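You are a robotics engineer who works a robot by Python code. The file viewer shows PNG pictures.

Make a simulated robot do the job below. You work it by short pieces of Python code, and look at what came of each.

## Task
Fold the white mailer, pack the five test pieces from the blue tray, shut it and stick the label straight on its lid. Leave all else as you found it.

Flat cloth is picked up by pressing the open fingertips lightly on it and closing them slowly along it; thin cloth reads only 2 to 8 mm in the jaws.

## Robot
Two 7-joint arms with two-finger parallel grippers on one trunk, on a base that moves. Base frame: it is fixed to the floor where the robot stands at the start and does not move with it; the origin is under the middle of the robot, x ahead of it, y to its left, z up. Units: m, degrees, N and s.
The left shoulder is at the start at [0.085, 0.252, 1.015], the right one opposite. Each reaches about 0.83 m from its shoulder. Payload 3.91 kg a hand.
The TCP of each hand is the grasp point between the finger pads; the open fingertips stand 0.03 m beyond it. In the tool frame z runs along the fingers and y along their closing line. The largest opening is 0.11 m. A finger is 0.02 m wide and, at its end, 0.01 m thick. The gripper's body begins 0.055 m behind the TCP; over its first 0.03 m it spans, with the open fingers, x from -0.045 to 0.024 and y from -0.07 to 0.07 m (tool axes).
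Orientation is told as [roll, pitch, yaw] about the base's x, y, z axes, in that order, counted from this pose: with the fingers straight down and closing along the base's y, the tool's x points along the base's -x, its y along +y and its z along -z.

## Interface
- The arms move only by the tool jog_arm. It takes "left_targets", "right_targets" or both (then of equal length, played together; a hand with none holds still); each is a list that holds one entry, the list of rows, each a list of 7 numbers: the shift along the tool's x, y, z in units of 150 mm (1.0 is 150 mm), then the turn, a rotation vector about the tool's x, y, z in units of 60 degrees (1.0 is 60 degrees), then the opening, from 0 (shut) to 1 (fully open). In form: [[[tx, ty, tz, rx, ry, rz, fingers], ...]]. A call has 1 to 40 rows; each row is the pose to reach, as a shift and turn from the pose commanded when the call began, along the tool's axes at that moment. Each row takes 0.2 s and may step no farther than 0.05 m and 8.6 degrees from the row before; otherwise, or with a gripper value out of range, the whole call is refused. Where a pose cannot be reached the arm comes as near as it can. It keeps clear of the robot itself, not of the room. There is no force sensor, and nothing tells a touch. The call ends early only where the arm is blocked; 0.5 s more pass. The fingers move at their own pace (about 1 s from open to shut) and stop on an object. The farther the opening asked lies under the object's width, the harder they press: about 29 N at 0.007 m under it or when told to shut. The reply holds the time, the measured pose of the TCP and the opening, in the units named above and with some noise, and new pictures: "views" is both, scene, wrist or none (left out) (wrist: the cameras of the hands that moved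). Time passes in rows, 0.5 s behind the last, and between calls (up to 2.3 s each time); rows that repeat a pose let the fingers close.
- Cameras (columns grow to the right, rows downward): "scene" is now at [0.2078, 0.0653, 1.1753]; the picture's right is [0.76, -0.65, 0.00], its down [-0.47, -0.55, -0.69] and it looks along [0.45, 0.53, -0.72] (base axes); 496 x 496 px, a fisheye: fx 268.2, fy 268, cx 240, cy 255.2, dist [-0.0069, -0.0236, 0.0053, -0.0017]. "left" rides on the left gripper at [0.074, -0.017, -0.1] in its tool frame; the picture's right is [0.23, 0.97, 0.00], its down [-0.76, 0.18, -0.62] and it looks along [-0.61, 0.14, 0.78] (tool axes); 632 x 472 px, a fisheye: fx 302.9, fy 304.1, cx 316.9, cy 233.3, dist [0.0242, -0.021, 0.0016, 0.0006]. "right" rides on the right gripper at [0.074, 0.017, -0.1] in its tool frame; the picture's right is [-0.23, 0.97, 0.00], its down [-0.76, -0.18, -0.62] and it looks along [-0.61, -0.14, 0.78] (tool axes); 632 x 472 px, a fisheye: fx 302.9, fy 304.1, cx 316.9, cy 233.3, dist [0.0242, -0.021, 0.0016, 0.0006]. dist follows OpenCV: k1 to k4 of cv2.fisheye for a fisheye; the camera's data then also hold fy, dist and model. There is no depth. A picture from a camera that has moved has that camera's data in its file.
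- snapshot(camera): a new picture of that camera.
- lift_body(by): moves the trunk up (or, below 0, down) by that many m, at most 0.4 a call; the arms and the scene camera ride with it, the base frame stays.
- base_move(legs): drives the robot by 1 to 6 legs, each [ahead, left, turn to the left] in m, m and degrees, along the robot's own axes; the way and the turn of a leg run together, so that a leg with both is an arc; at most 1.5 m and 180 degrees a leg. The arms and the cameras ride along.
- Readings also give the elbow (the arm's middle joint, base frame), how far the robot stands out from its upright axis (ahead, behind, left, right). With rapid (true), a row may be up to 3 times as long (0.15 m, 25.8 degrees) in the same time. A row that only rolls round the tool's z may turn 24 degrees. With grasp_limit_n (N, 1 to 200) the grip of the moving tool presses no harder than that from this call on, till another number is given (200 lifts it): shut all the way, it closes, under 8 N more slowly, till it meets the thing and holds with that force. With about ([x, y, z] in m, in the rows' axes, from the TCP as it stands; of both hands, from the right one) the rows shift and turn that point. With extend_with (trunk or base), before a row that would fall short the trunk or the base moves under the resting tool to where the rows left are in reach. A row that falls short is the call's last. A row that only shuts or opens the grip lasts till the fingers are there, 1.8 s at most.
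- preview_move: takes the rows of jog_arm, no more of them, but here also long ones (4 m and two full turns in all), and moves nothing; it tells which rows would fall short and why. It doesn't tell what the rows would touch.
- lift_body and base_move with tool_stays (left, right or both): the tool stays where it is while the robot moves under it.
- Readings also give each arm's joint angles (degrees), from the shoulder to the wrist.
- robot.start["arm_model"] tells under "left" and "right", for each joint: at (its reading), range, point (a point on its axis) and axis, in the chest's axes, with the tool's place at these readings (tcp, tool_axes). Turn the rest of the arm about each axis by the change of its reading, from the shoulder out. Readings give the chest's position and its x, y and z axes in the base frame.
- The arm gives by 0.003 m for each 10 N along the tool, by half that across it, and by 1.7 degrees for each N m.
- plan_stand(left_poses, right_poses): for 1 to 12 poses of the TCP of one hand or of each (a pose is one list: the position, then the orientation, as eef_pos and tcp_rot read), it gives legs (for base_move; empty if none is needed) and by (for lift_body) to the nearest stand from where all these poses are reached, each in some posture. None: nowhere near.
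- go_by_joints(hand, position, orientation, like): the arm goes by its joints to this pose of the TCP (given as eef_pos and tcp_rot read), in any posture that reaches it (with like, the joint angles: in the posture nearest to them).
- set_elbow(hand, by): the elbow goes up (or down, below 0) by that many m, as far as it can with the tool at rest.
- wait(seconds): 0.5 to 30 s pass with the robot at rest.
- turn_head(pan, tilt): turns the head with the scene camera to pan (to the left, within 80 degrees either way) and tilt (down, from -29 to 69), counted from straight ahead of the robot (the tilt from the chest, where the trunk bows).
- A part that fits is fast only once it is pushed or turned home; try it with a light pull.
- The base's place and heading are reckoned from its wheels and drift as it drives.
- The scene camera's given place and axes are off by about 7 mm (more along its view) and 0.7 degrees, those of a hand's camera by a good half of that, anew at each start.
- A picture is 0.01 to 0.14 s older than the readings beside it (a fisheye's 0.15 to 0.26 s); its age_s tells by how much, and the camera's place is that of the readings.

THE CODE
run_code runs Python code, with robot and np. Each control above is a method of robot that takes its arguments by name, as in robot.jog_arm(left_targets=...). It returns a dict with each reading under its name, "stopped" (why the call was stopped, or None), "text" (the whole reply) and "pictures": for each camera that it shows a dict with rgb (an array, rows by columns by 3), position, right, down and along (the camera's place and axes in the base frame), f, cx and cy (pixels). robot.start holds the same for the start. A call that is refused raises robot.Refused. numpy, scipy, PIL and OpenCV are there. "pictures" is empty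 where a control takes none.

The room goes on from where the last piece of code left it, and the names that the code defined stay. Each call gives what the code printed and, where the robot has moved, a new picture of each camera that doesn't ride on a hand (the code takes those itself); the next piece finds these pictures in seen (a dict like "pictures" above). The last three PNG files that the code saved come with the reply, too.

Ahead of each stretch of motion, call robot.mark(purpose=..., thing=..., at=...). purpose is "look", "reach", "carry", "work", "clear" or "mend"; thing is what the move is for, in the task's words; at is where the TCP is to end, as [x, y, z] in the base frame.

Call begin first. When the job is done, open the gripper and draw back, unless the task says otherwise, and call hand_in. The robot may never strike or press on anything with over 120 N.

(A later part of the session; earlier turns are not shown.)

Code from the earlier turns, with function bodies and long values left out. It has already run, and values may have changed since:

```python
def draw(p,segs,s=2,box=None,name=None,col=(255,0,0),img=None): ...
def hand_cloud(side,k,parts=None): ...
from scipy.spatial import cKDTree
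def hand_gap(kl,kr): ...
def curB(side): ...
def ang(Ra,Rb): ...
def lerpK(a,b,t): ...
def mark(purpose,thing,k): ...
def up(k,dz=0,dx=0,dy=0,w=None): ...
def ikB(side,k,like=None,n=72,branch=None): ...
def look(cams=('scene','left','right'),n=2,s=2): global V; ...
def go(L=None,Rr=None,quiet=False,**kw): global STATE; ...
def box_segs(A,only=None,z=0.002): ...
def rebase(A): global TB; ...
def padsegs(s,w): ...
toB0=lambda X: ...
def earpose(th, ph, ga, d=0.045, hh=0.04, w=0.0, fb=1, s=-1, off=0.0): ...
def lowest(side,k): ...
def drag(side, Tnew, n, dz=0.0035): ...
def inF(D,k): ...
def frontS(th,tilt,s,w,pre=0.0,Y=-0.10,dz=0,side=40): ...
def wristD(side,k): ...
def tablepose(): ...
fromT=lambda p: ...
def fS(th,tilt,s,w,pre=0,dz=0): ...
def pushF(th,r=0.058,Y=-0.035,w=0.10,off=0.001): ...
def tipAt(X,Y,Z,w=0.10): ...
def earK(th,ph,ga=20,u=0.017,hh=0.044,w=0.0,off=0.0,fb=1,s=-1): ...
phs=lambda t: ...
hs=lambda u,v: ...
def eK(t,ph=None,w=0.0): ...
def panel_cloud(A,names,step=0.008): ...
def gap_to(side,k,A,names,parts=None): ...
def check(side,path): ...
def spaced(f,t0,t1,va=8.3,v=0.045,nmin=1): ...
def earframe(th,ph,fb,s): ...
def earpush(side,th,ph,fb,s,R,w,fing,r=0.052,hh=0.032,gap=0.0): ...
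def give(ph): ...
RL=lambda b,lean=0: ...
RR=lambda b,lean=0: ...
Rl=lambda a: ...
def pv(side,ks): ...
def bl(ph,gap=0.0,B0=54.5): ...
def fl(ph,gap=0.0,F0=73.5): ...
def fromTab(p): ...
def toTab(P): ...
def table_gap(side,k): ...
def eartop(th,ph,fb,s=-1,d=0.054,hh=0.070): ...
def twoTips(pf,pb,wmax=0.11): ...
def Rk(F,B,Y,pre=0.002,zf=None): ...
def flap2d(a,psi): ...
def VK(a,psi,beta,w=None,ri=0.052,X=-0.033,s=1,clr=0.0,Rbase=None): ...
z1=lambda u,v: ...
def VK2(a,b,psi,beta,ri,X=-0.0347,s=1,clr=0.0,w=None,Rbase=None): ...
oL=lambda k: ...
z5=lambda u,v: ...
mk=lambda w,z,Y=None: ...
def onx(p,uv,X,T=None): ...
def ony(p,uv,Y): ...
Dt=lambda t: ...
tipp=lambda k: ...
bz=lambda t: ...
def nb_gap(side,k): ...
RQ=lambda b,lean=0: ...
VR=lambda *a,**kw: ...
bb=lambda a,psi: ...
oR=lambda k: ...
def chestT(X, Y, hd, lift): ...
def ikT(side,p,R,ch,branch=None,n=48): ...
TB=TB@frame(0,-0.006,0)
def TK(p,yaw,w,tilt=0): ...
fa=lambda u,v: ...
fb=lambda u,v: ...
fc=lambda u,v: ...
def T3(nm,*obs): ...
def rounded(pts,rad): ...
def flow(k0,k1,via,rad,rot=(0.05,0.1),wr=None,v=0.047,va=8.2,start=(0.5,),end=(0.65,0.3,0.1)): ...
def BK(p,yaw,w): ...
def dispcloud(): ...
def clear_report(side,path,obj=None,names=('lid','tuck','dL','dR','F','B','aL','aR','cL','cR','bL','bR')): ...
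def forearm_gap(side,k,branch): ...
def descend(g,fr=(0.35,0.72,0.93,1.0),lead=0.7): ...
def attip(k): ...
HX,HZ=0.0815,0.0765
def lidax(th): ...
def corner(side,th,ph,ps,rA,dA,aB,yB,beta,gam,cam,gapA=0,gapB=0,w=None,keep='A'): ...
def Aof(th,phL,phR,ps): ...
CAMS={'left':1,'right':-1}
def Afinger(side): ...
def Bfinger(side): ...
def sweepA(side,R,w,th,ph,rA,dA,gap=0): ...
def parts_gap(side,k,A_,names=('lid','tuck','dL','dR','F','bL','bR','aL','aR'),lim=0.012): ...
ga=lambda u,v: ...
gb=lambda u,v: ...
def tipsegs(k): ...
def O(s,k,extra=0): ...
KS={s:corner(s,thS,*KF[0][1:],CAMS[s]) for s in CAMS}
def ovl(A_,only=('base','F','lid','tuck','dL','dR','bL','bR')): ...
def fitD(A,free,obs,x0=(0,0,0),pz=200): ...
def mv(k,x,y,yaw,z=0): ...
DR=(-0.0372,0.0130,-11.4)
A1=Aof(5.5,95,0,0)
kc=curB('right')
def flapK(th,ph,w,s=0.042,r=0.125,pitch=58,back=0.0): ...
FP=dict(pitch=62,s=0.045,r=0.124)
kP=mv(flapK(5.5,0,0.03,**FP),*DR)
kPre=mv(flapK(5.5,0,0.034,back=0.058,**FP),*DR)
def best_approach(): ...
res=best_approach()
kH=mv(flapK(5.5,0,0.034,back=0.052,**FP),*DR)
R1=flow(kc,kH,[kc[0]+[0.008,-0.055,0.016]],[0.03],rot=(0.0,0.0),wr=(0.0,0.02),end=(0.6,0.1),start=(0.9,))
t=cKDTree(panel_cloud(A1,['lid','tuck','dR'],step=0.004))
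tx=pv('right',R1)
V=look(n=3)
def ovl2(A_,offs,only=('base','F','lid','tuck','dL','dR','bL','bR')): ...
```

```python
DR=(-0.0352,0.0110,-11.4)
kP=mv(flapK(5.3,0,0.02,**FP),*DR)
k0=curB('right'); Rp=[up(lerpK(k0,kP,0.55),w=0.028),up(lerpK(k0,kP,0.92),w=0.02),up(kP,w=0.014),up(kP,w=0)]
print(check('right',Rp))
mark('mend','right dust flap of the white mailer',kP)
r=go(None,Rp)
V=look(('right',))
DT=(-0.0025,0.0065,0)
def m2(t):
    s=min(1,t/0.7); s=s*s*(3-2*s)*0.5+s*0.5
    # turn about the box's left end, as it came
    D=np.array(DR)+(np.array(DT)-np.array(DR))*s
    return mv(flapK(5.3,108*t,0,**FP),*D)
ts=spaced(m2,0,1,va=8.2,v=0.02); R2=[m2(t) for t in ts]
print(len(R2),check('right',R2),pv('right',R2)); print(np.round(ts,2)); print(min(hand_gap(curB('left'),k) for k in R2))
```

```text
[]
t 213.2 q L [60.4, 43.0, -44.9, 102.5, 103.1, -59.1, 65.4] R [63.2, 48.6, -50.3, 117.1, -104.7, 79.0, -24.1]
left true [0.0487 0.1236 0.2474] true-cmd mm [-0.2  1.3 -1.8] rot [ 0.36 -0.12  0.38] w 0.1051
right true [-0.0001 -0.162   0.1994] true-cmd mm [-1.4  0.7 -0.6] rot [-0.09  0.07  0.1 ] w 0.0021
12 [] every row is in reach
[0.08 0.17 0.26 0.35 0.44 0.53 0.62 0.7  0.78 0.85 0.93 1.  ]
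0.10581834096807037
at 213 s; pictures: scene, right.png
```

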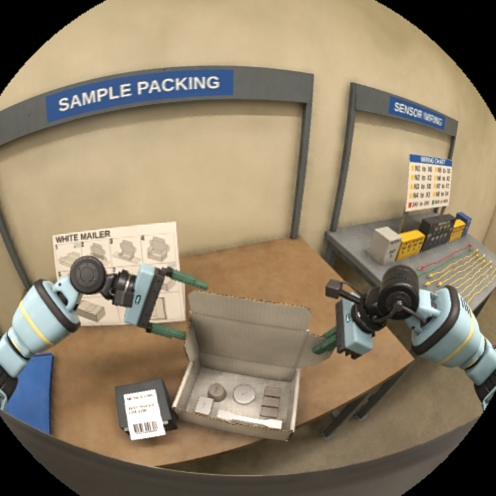

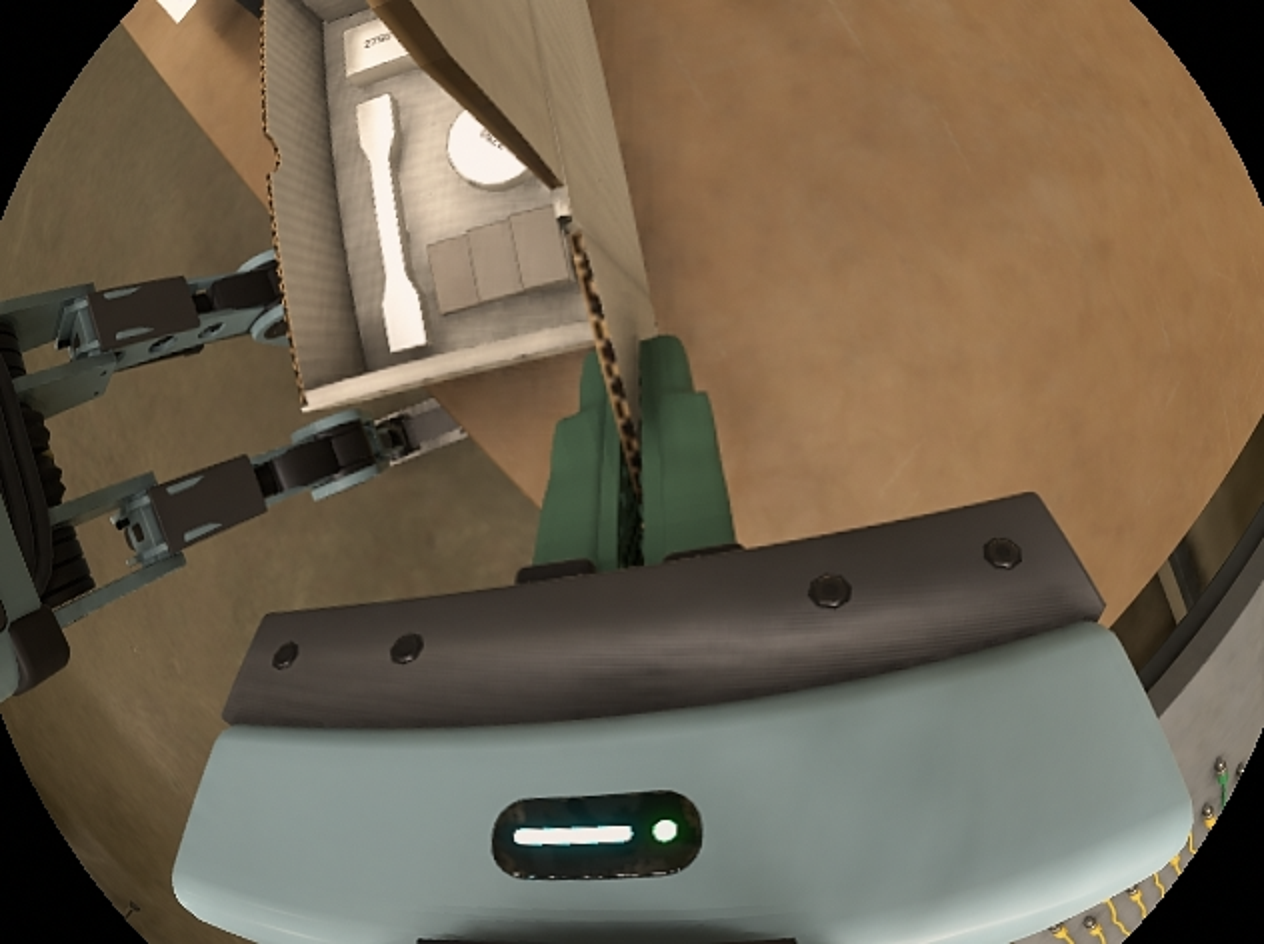

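```python
mark('mend','right dust flap of the white mailer',R2[-1])
r=go(None,R2[:6])
V=look(n=3)
def Dat(t):
    s=min(1,t/0.7); s=s*s*(3-2*s)*0.5+s*0.5; return np.array(DR)+(np.array(DT)-np.array(DR))*s
D=Dat(ts[5]); A2=Aof(5.3,95,108*ts[5],0); A2.update(x=D[0],y=D[1],yaw=D[2])
OF2={'scene':(0,-0.002,0),'left':(0.0,-0.0046,0.002),'right':(-0.001,0,0.0014)}
ovl2(A2,OF2)
```

```text
t 214.8 q L [60.4, 43.0, -44.9, 102.5, 103.1, -59.1, 65.4] R [58.7, 40.1, -50.8, 125.1, -136.4, 87.3, 32.4]
left true [0.0487 0.1239 0.2475] true-cmd mm [-0.2  1.5 -1.6] rot [ 0.42 -0.14  0.35] w 0.1051
right true [ 0.0144 -0.1371  0.1963] true-cmd mm [-3.6 -1.1 -0.2] rot [-0.07  0.1   0.2 ] w 0.0021
at 215 s; pictures: scene, scene.png, left.png, right.png
```

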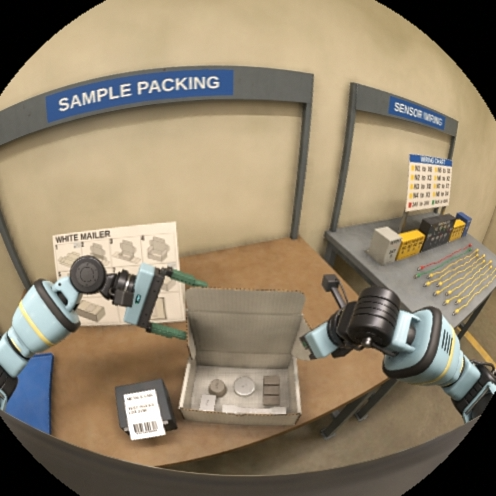

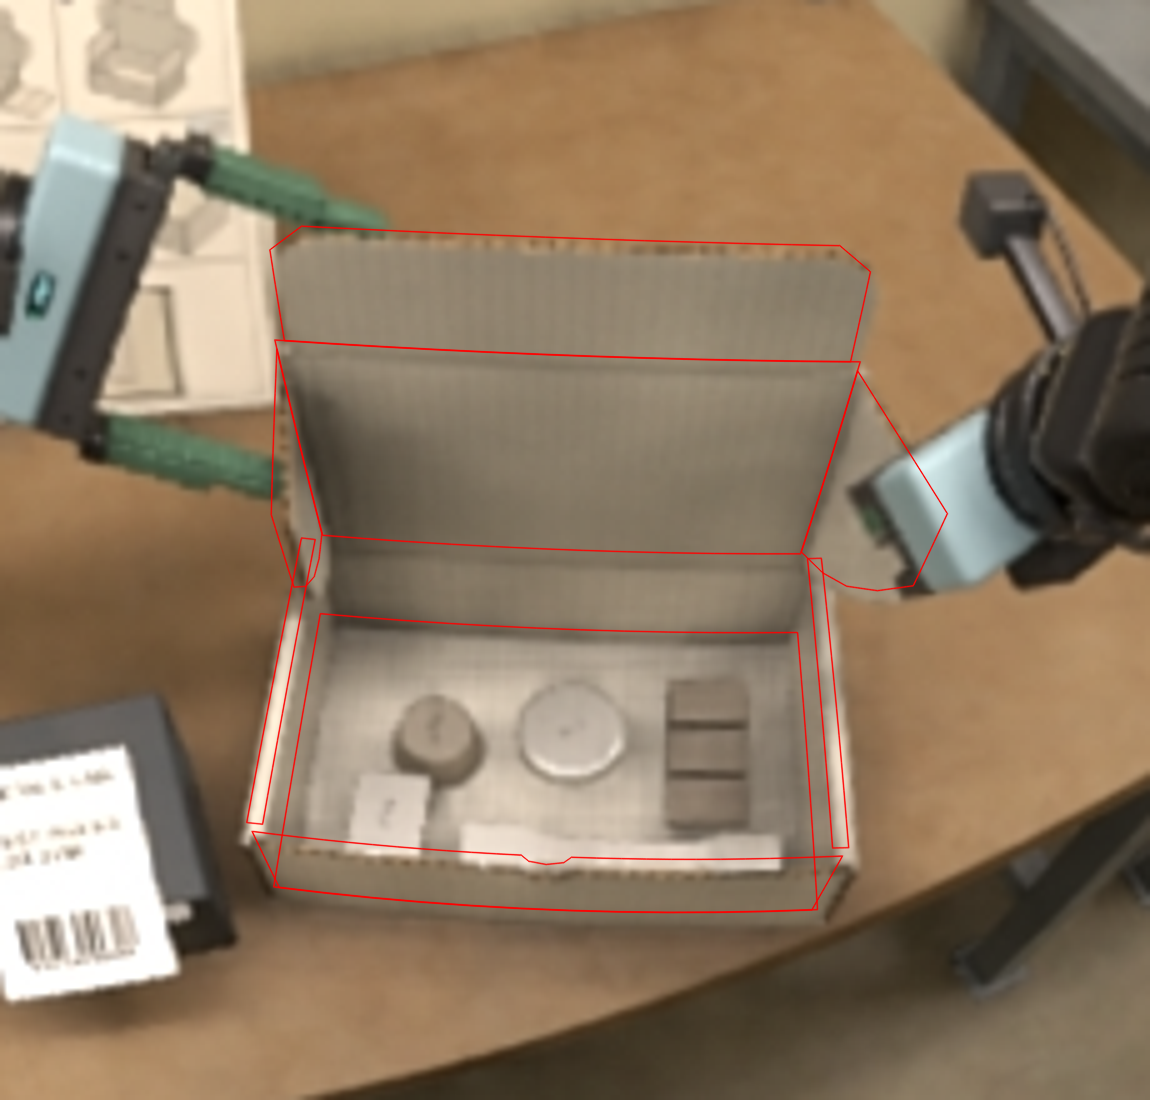

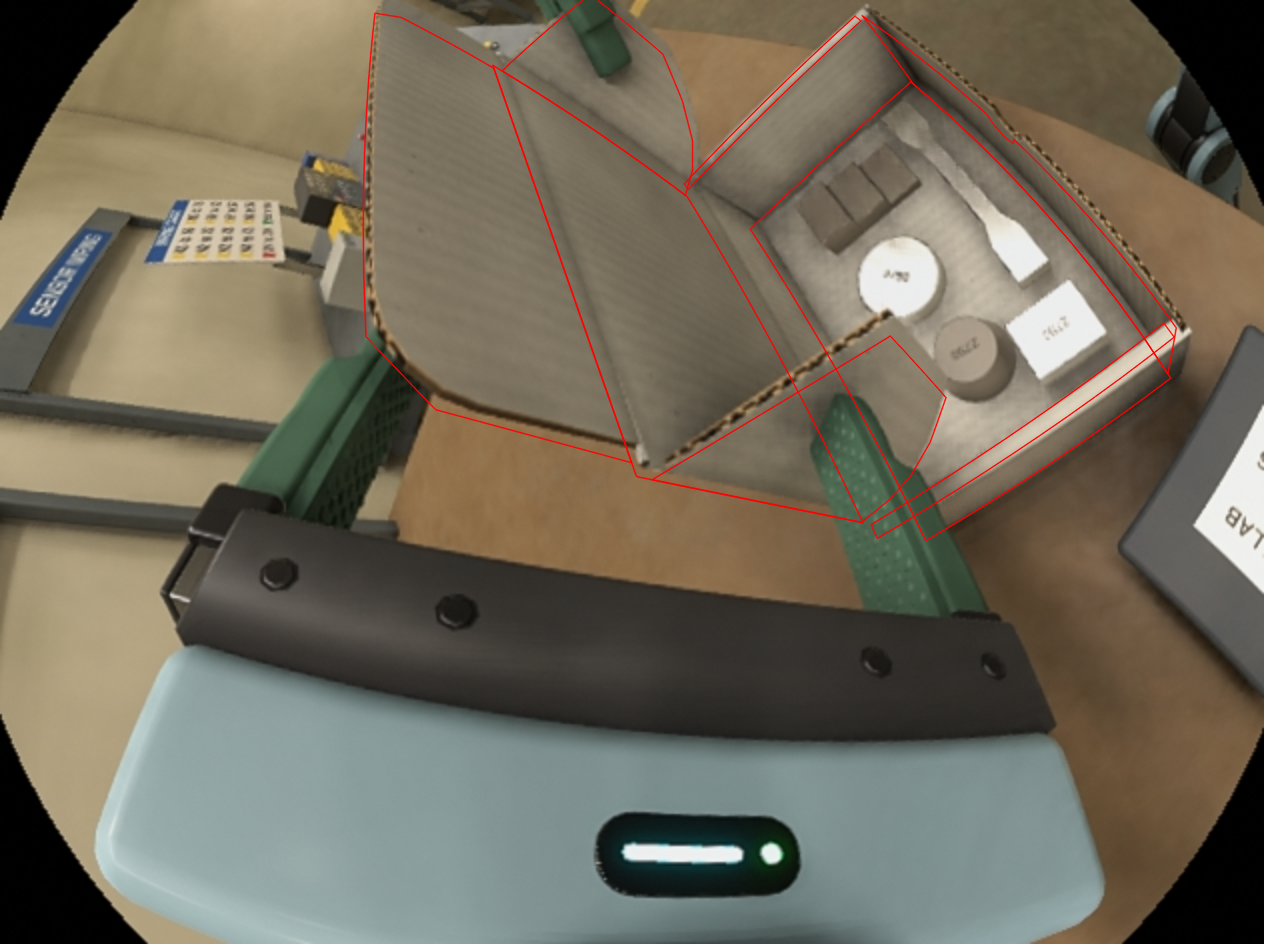

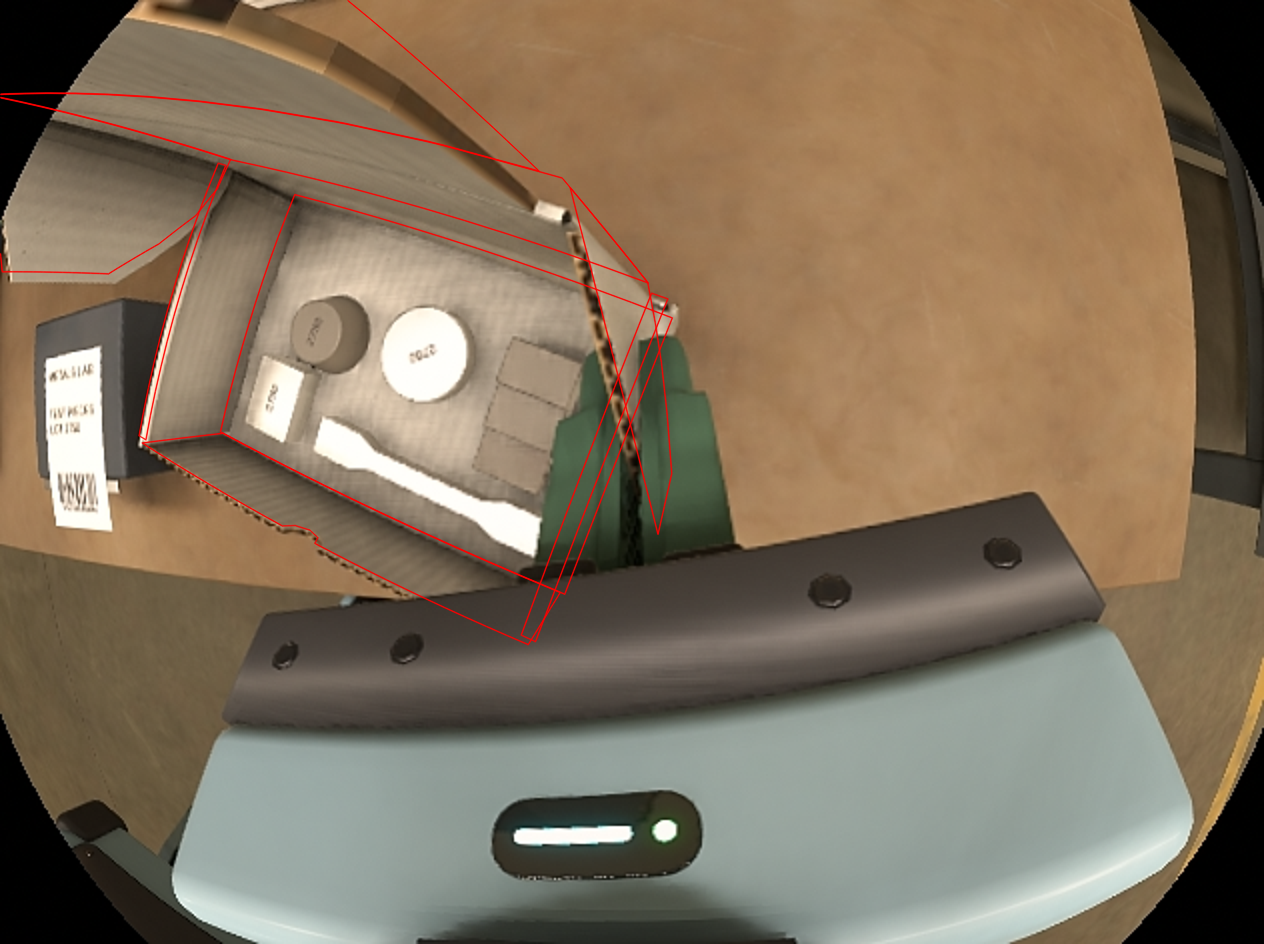

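```python
R2b=[up(k,0,0.002*min(1,(i+1)/2),0.001*min(1,(i+1)/2)) for i,k in enumerate(R2[6:])]
mark('work','right dust flap of the white mailer',R2b[-1])
r=go(None,R2b)
V=look(n=3)
A2=Aof(5.3,100,108,0); A2.update(x=DT[0],y=DT[1],yaw=0)
ovl2(A2,OF2)
```

```text
t 216.4 q L [60.5, 43.0, -44.8, 102.5, 103.2, -59.2, 65.5] R [73.3, 25.7, -69.8, 117.1, -148.2, 108.3, 90.6]
left true [0.0492 0.1236 0.2475] true-cmd mm [ 0.3  1.2 -1.7] rot [0.45 0.07 0.25] w 0.1051
right true [ 0.0251 -0.0964  0.1952] true-cmd mm [-1.9  0.2 -0.8] rot [ 0.08 -0.26 -0.46] w 0.0021
at 216 s; pictures: scene, scene.png, left.png, right.png
```

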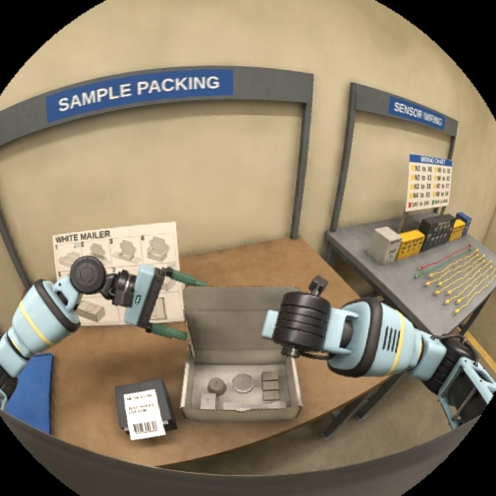

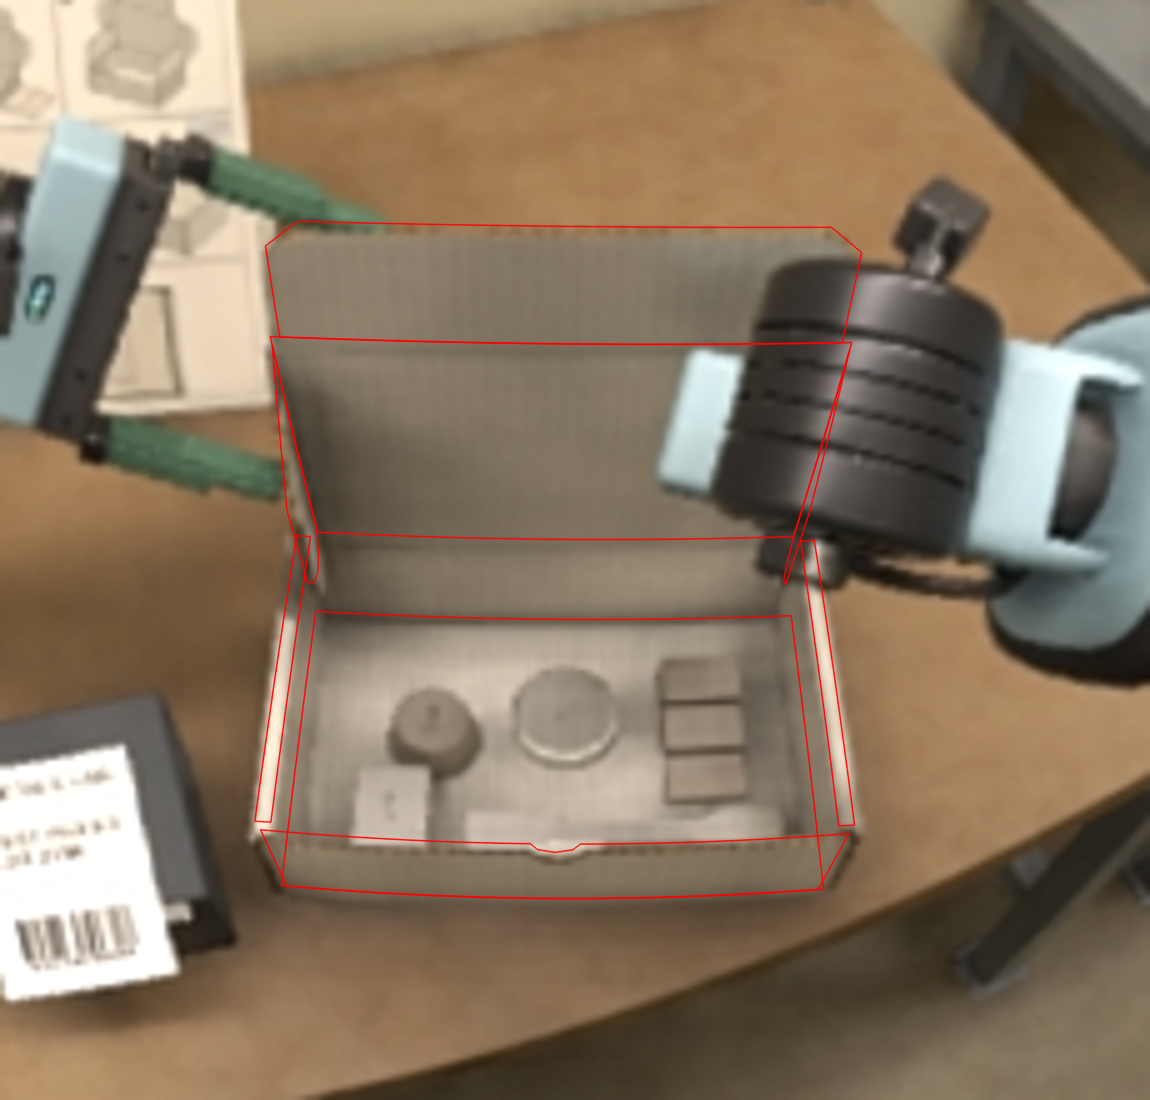

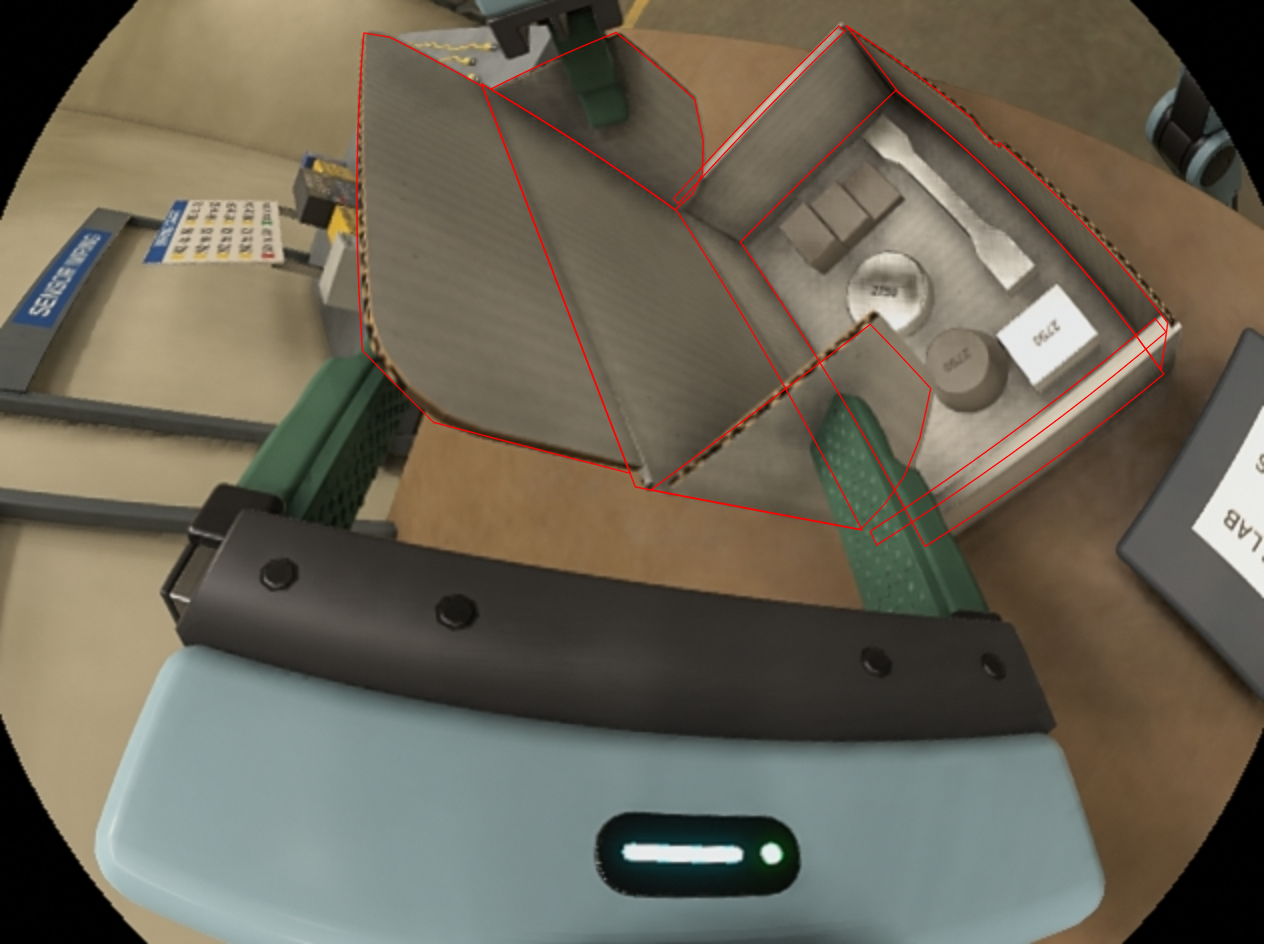

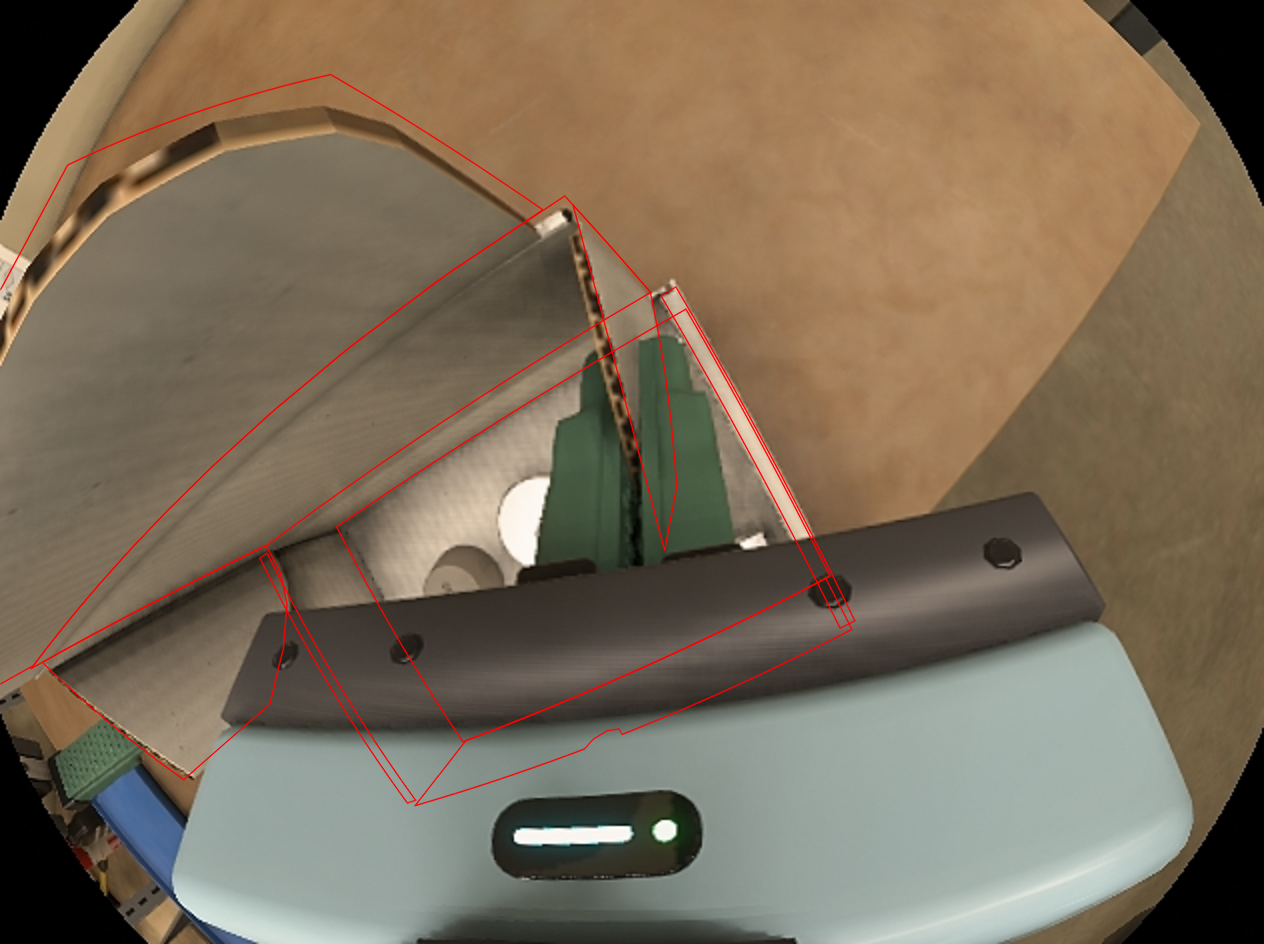

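```python
OFR=np.array([-0.0025,0.0065,0])
def fk(ph,w,back): k=flapK(5.3,ph,w,back=back,**FP); return (k[0]+OFR+[0.001,0,0],k[1],k[2])
out_=[fk(101,0.016,0.003),fk(93,0.024,0.022),fk(85,0.028,0.048),fk(77,0.032,0.066)]
pre2=sweepA('right',KS['right'][1],KS['right'][2],5.3,45,0.118,0.04,gap=0.012); pre2=(pre2[0]+OFR,pre2[1],pre2[2])
print(out_[-1][0],pre2[0],ang(out_[-1][1],pre2[1]))
A3=[Aof(5.3,100,p_,0) for p_ in(38,52)]
for a_ in A3: a_.update(x=OFR[0],y=OFR[1])
trs=[cKDTree(panel_cloud(a_,['lid','tuck','dR'],step=0.004)) for a_ in A3]
for via in [(0.045,-0.2,0.27),(0.06,-0.205,0.275),(0.06,-0.19,0.275),(0.07,-0.19,0.27)]:
    P=flow(out_[-1],pre2,[via],[0.03],rot=(0.0,0.015),wr=(0.02,0.01),start=(1,),end=(0.6,0.15))
    print(via,len(P),[[int(1000*t.query(hand_cloud('right',k))[0].min()) for k in P] for t in trs])
```

```text
[-0.0106 -0.1286  0.2512] [ 0.0744 -0.1611  0.2499] 81.28527062520402
(0.045, -0.2, 0.27) 12 [[25, 22, 21, 22, 24, 27, 29, 26, 21, 11, 6, 6], [21, 21, 22, 27, 28, 27, 29, 26, 23, 25, 20, 18]]
(0.06, -0.205, 0.275) 12 [[25, 22, 21, 22, 23, 24, 29, 31, 29, 16, 8, 6], [21, 21, 24, 27, 23, 24, 29, 31, 30, 31, 22, 18]]
(0.06, -0.19, 0.275) 12 [[24, 22, 19, 18, 19, 14, 16, 17, 21, 13, 7, 6], [21, 20, 20, 23, 19, 14, 16, 17, 22, 27, 21, 18]]
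(0.07, -0.19, 0.27) 12 [[24, 20, 17, 15, 15, 10, 12, 14, 22, 16, 9, 6], [20, 18, 18, 20, 16, 10, 12, 14, 22, 30, 22, 18]]
at 216 s; pictures: none, as the robot has not moved
```

```python
P=flow(out_[-1],pre2,[(0.055,-0.202,0.273)],[0.03],rot=(0.0,0.015),wr=(0.02,0.01),start=(1,),end=(0.6,0.15))
Rp=out_+P; print(check('right',Rp)); tx=pv('right',Rp); print(tx); assert 'every row' in tx and not check('right',Rp)
mark('reach','right dust flap of the white mailer',pre2)
r=go(None,Rp)
V=look(n=3)
A2=Aof(5.3,100,45,0); A2.update(x=DT[0],y=DT[1],yaw=0)
ovl2(A2,OF2)
```

```text
[]
every row is in reach
t 220.0 q L [60.2, 42.9, -44.9, 102.2, 103.2, -59.1, 65.3] R [65.6, 47.3, -49.0, 92.6, -64.4, 62.3, 52.8]
left true [0.0491 0.1237 0.2479] true-cmd mm [ 0.2  1.3 -1.3] rot [ 0.42 -0.01  0.29] w 0.105
right true [ 0.073  -0.1597  0.2515] true-cmd mm [-1.3  1.4  1.6] rot [-0.14  0.01 -0.15] w 0.1046
at 220 s; pictures: scene, scene.png, left.png, right.png
```

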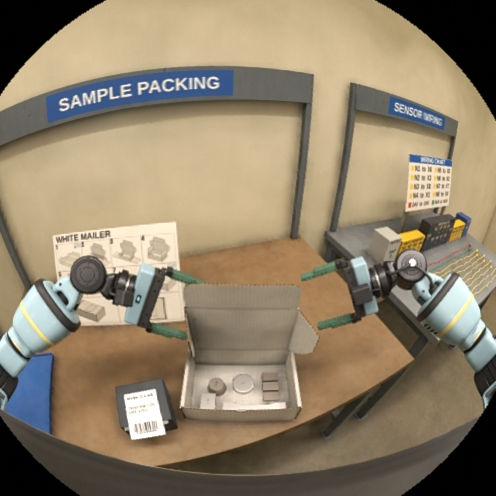

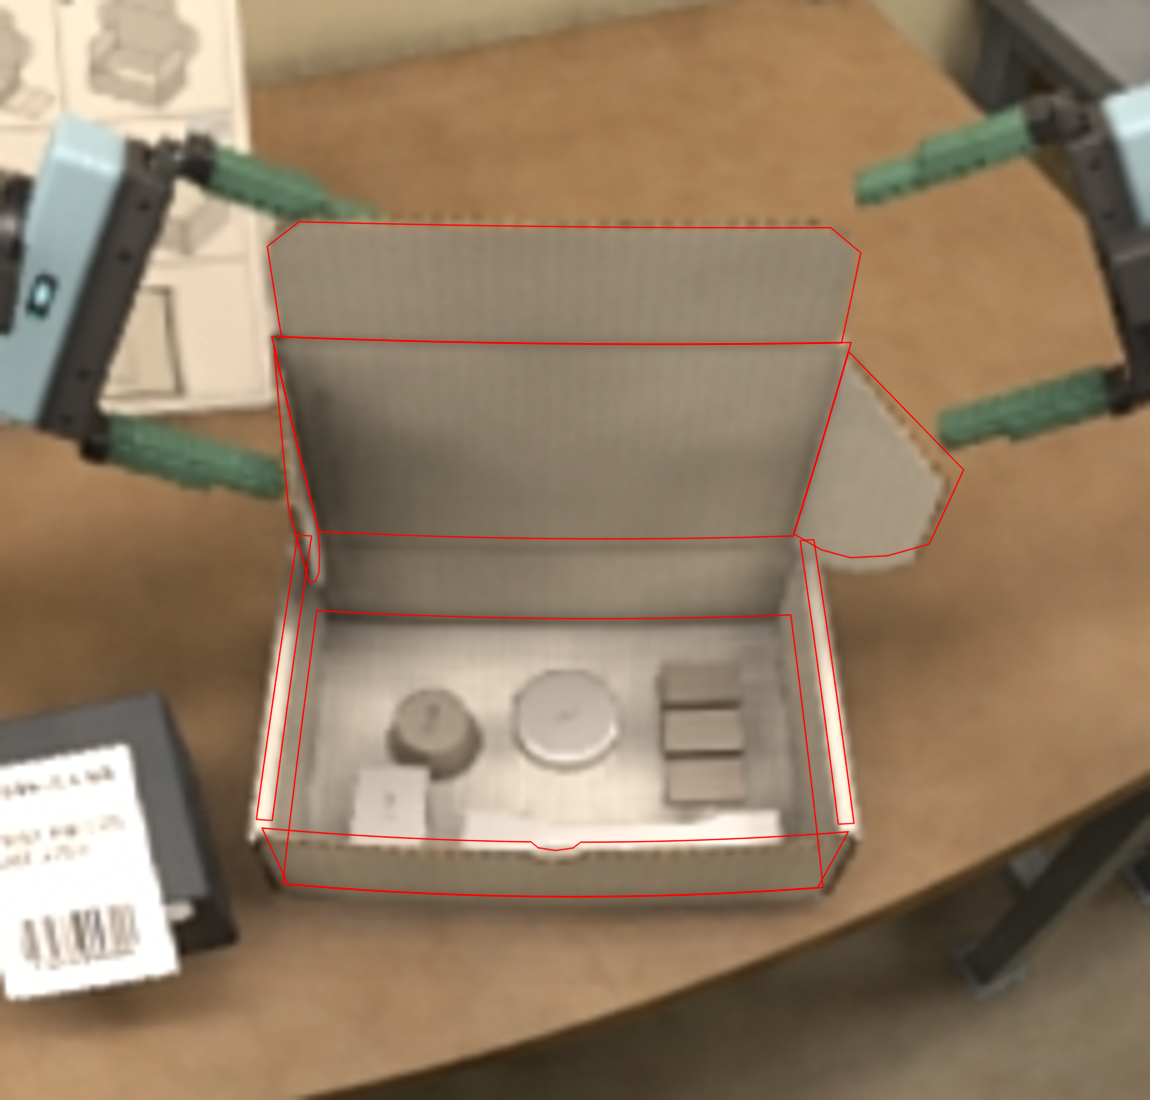

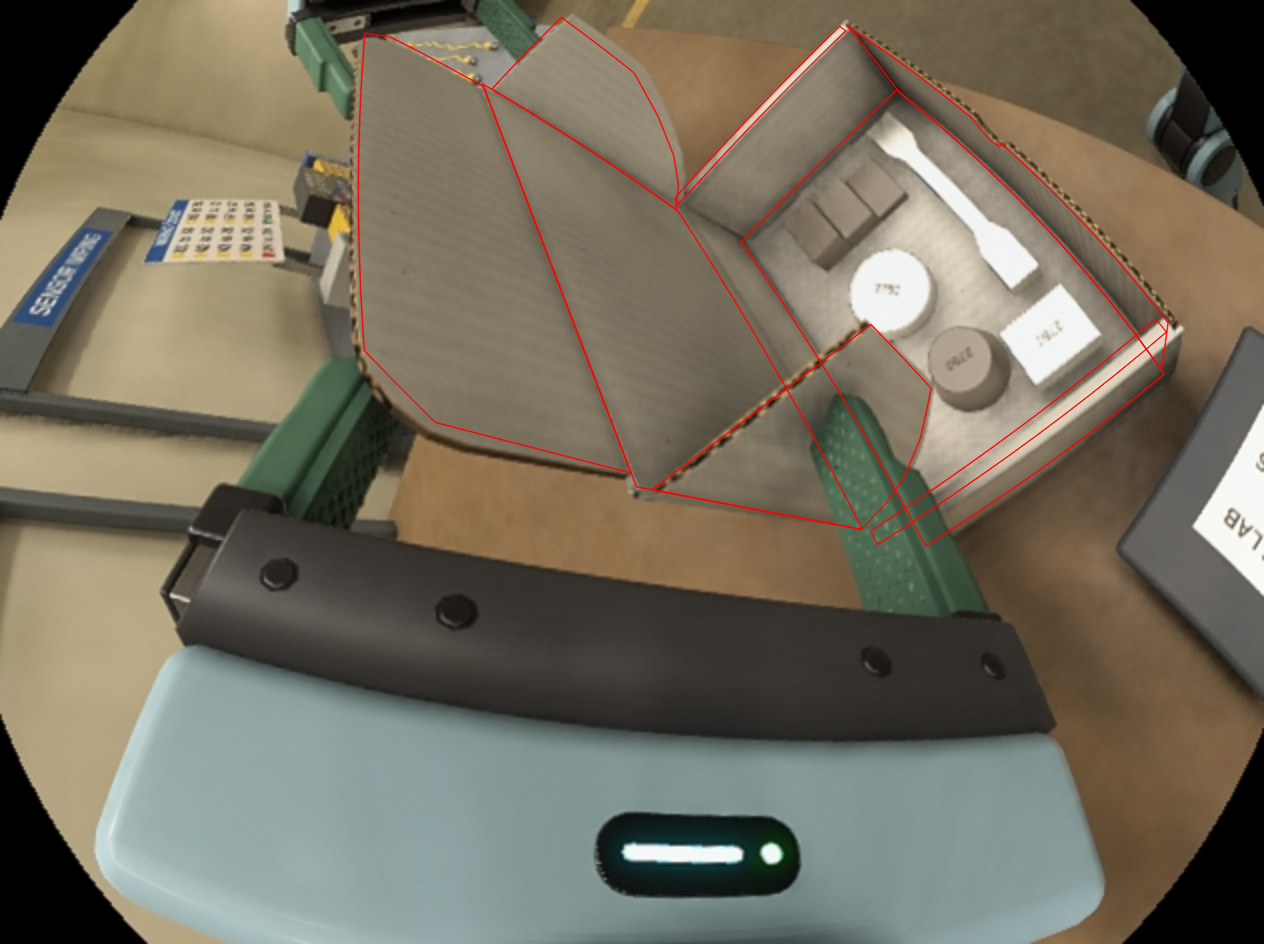

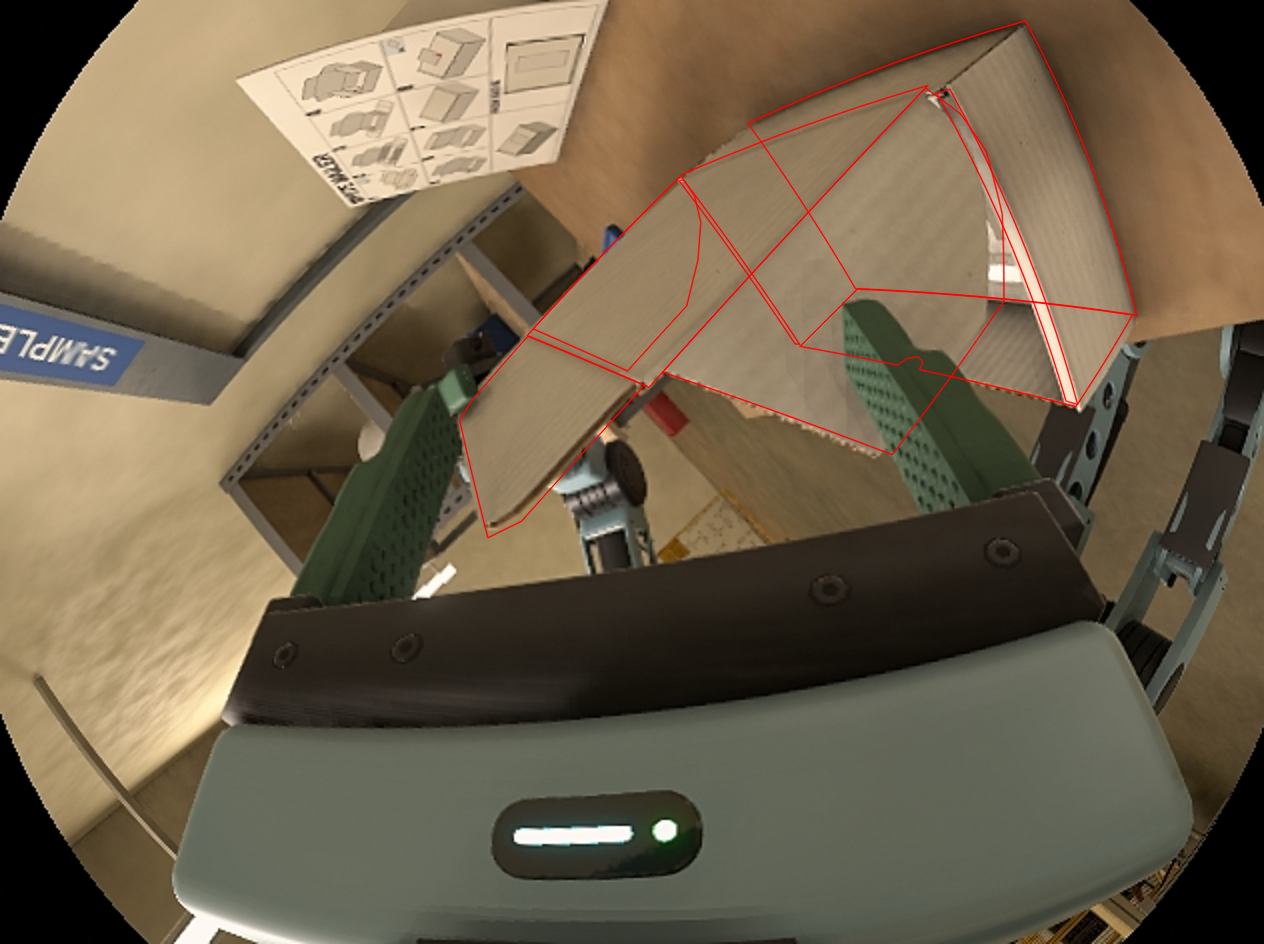

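```python
def implied(side,k,th):
    sg=1 if side=='left' else -1; er,ed=lidax(th); H=np.array([HX,0,HZ]); out={}
    for nm,f in(('A',Afinger(side)),('B',Bfinger(side))):
        c=hand_cloud(side,k,[f,f+'tip'])-H; r,d,y=c@er,c@ed,c[:,1]*sg
        if nm=='A':
            s=np.hypot(d,y-0.118); a=np.degrees(np.arctan2(d,y-0.118)); m=(s<0.066)&(r<0.152-0.333*s)&(r>0.06)
            i=np.argmax(np.where(m,a,-999)); out['ph']=round(a[i]+np.degrees(0.001/s[i])); out['A(r,s)']=(round(r[i],3),round(s[i],3))
        else:
            s=np.hypot(d,r-0.158); a=np.degrees(np.arctan2(d,r-0.158)); m=(s<0.069)&(y<0.113)&(y+s<0.17)
            i=np.argmax(np.where(m,a,-999)); out['ps']=round(a[i]+np.degrees(0.001/s[i])); out['B(y,a)']=(round(y[i],3),round(s[i],3))
        out['z'+nm]=round(float(c[:,2].min()),3)
    return {k_:(tuple(float(x) for x in v) if isinstance(v,tuple) else v) for k_,v in out.items()}
KF2=np.array([(5,98,-4,0.120,0.037,0.045,0.075,30,5),(24,99,-2,0.121,0.036,0.047,0.078,30,4),(42,99,4,0.122,0.035,0.049,0.080,31,4),(44,99,28,0.123,0.034,0.050,0.080,34,5),(46,99,52,0.124,0.034,0.050,0.081,40,8),(50,99,78,0.125,0.033,0.050,0.084,47,14),(56,99,101,0.126,0.033,0.049,0.089,56,22),(62,98,105,0.127,0.032,0.048,0.091,62,26),(72,97,102,0.128,0.031,0.046,0.092,68,28)],float)
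def par(t): return np.array([np.interp(t,np.arange(len(KF2)),KF2[:,j]) for j in range(9)])
def cpose(s,t): return corner(s,*par(t),CAMS[s])
pk=None
for t in np.arange(0,8.01,0.5):
    k=cpose('left',t); p_=par(t); u=k[1][:,2]
    print(t,p_[:3],k[0].round(3),'w %.3f'%k[2],'pitch %.0f'%np.degrees(np.arcsin(-u[2])),'drot %.0f'%(ang(pk[1],k[1]) if pk else 0),implied('left',k,p_[0]),'D %.3f'%wristD('left',k),
      [x for x in parts_gap('left',k,Aof(*p_[[0,1,1,2]]),lim=0.012) if not x.startswith(('f+tip/dL','f-tip/tuck'))],[x for x in parts_gap('right',cpose('right',t),Aof(*p_[[0,1,1,2]]),lim=0.012) if x[0]!='f']); pk=k
```

```text
0.0 [ 5. 98. -4.] [0.053 0.122 0.25 ] w 0.104 pitch 27 drot 0 {'ph': 98, 'A(r,s)': (0.124, 0.046), 'zA': 0.105, 'ps': -1, 'B(y,a)': (0.101, 0.064), 'zB': 0.199} D 0.455 ['f-/tuck:2'] []
0.5 [14.5 98.5 -3. ] [0.026 0.123 0.242] w 0.103 pitch 24 drot 10 {'ph': 98, 'A(r,s)': (0.125, 0.046), 'zA': 0.097, 'ps': -2, 'B(y,a)': (0.104, 0.064), 'zB': 0.198} D 0.434 ['f-/tuck:1'] []
1.0 [24. 99. -2.] [0.002 0.124 0.231] w 0.103 pitch 21 drot 10 {'ph': 99, 'A(r,s)': (0.116, 0.027), 'zA': 0.086, 'ps': -2, 'B(y,a)': (0.077, 0.051), 'zB': 0.191} D 0.421 ['f-/tuck:3'] []
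1.5 [33. 99.  1.] [-0.02   0.125  0.217] w 0.102 pitch 20 drot 10 {'ph': 99, 'A(r,s)': (0.117, 0.027), 'zA': 0.072, 'ps': 1, 'B(y,a)': (0.079, 0.053), 'zB': 0.177} D 0.411 ['f-/tuck:4'] []
2.0 [42. 99.  4.] [-0.04   0.126  0.2  ] w 0.101 pitch 21 drot 10 {'ph': 99, 'A(r,s)': (0.117, 0.026), 'zA': 0.056, 'ps': 4, 'B(y,a)': (0.081, 0.054), 'zB': 0.156} D 0.404 ['f-/tuck:6'] []
2.5 [43. 99. 16.] [-0.046  0.126  0.196] w 0.097 pitch 24 drot 7 {'ph': 99, 'A(r,s)': (0.119, 0.026), 'zA': 0.054, 'ps': 16, 'B(y,a)': (0.081, 0.056), 'zB': 0.145} D 0.399 ['f-/tuck:9'] []
3.0 [44. 99. 28.] [-0.051  0.125  0.191] w 0.093 pitch 27 drot 8 {'ph': 99, 'A(r,s)': (0.12, 0.025), 'zA': 0.053, 'ps': 28, 'B(y,a)': (0.082, 0.057), 'zB': 0.132} D 0.391 ['f-/tuck:11'] []
3.5 [45. 99. 40.] [-0.055  0.125  0.185] w 0.086 pitch 31 drot 7 {'ph': 99, 'A(r,s)': (0.121, 0.025), 'zA': 0.051, 'ps': 40, 'B(y,a)': (0.083, 0.058), 'zB': 0.118} D 0.382 [] []
4.0 [46. 99. 52.] [-0.059  0.124  0.179] w 0.079 pitch 36 drot 8 {'ph': 99, 'A(r,s)': (0.122, 0.025), 'zA': 0.05, 'ps': 52, 'B(y,a)': (0.085, 0.058), 'zB': 0.103} D 0.370 [] []
4.5 [48. 99. 65.] [-0.062  0.123  0.17 ] w 0.069 pitch 42 drot 10 {'ph': 99, 'A(r,s)': (0.123, 0.025), 'zA': 0.048, 'ps': 65, 'B(y,a)': (0.087, 0.059), 'zB': 0.084} D 0.353 [] []
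5.0 [50. 99. 78.] [-0.064  0.121  0.162] w 0.060 pitch 49 drot 10 {'ph': 99, 'A(r,s)': (0.124, 0.025), 'zA': 0.046, 'ps': 78, 'B(y,a)': (0.089, 0.059), 'zB': 0.066} D 0.332 [] []
5.5 [53.  99.  89.5] [-0.066  0.119  0.154] w 0.051 pitch 54 drot 8 {'ph': 99, 'A(r,s)': (0.124, 0.026), 'zA': 0.041, 'ps': 89, 'B(y,a)': (0.081, 0.041), 'zB': 0.052} D 0.320 [] []
6.0 [ 56.  99. 101.] [-0.067  0.117  0.146] w 0.044 pitch 58 drot 8 {'ph': 99, 'A(r,s)': (0.124, 0.026), 'zA': 0.037, 'ps': 101, 'B(y,a)': (0.083, 0.042), 'zB': 0.04} D 0.314 ['f+/dL:9'] []
6.5 [ 59.   98.5 103. ] [-0.069  0.116  0.139] w 0.043 pitch 61 drot 4 {'ph': 98, 'A(r,s)': (0.124, 0.026), 'zA': 0.032, 'ps': 103, 'B(y,a)': (0.084, 0.042), 'zB': 0.032} D 0.315 ['f+/lid:10', 'f+/dL:8'] []
7.0 [ 62.  98. 105.] [-0.071  0.115  0.133] w 0.042 pitch 63 drot 4 {'ph': 98, 'A(r,s)': (0.123, 0.026), 'zA': 0.026, 'ps': 105, 'B(y,a)': (0.085, 0.042), 'zB': 0.024} D 0.317 ['f+tip/lid:11', 'f+/lid:8', 'f+/dL:7'] []
7.5 [ 67.   97.5 103.5] [-0.074  0.114  0.122] w 0.043 pitch 65 drot 3 {'ph': 97, 'A(r,s)': (0.123, 0.026), 'zA': 0.016, 'ps': 104, 'B(y,a)': (0.085, 0.042), 'zB': 0.012} D 0.322 ['f+tip/lid:9', 'f+/lid:5', 'f+/dL:4'] []
8.0 [ 72.  97. 102.] [-0.076  0.113  0.111] w 0.043 pitch 67 drot 4 {'ph': 97, 'A(r,s)': (0.123, 0.026), 'zA': 0.006, 'ps': 102, 'B(y,a)': (0.085, 0.042), 'zB': -0.001} D 0.329 ['f+tip/lid:8', 'f+/lid:3', 'f+/dL:3', 'f-tip/F:3', 'f+tip/bL:5', 'f+tip/aL:5'] []
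at 220 s; pictures: none, as the robot has not moved
```

```python
OFF={'left':np.array([-0.0045,0.0008,0.0003]),'right':np.array([-0.004,0.0052,-0.001])}
Rp=[O('right',sweepA('right',KS['right'][1],KS['right'][2],5,ph,0.119,s_),e) for ph,s_,e in[(55,0.038,0),(70,0.037,0.0005),(85,0.037,0.001),(95,0.037,0.0015),(98,0.037,0.0015)]]
print(check('right',Rp),Rp[-1][0],O('right',cpose('right',0),0.0015)[0],curB('left')[0],O('left',cpose('left',0),0.001)[0])
mark('work','dust flaps of the white mailer',Rp[-1])
r=go(None,Rp)
V=look(n=3)
A2=Aof(5,99,98,0); A2.update(x=-0.004,y=DT[1],yaw=0)
ovl2(A2,OF2)
```

```text
[] [ 0.0494 -0.1145  0.2479] [ 0.0487 -0.1149  0.2487] [0.0489 0.1224 0.2492] [0.0482 0.1214 0.25  ]
t 221.2 q L [60.2, 42.9, -44.9, 102.2, 103.2, -59.1, 65.2] R [65.0, 46.5, -51.8, 100.7, -69.7, 56.2, 60.4]
left true [0.0491 0.1234 0.2478] true-cmd mm [ 0.1  1.  -1.4] rot [ 0.43 -0.02  0.28] w 0.1051
right true [ 0.047  -0.1139  0.2489] true-cmd mm [-2.4  0.6  0.9] rot [-0.3  -0.05 -0.07] w 0.1046
at 221 s; pictures: scene, scene.png, left.png, right.png
```

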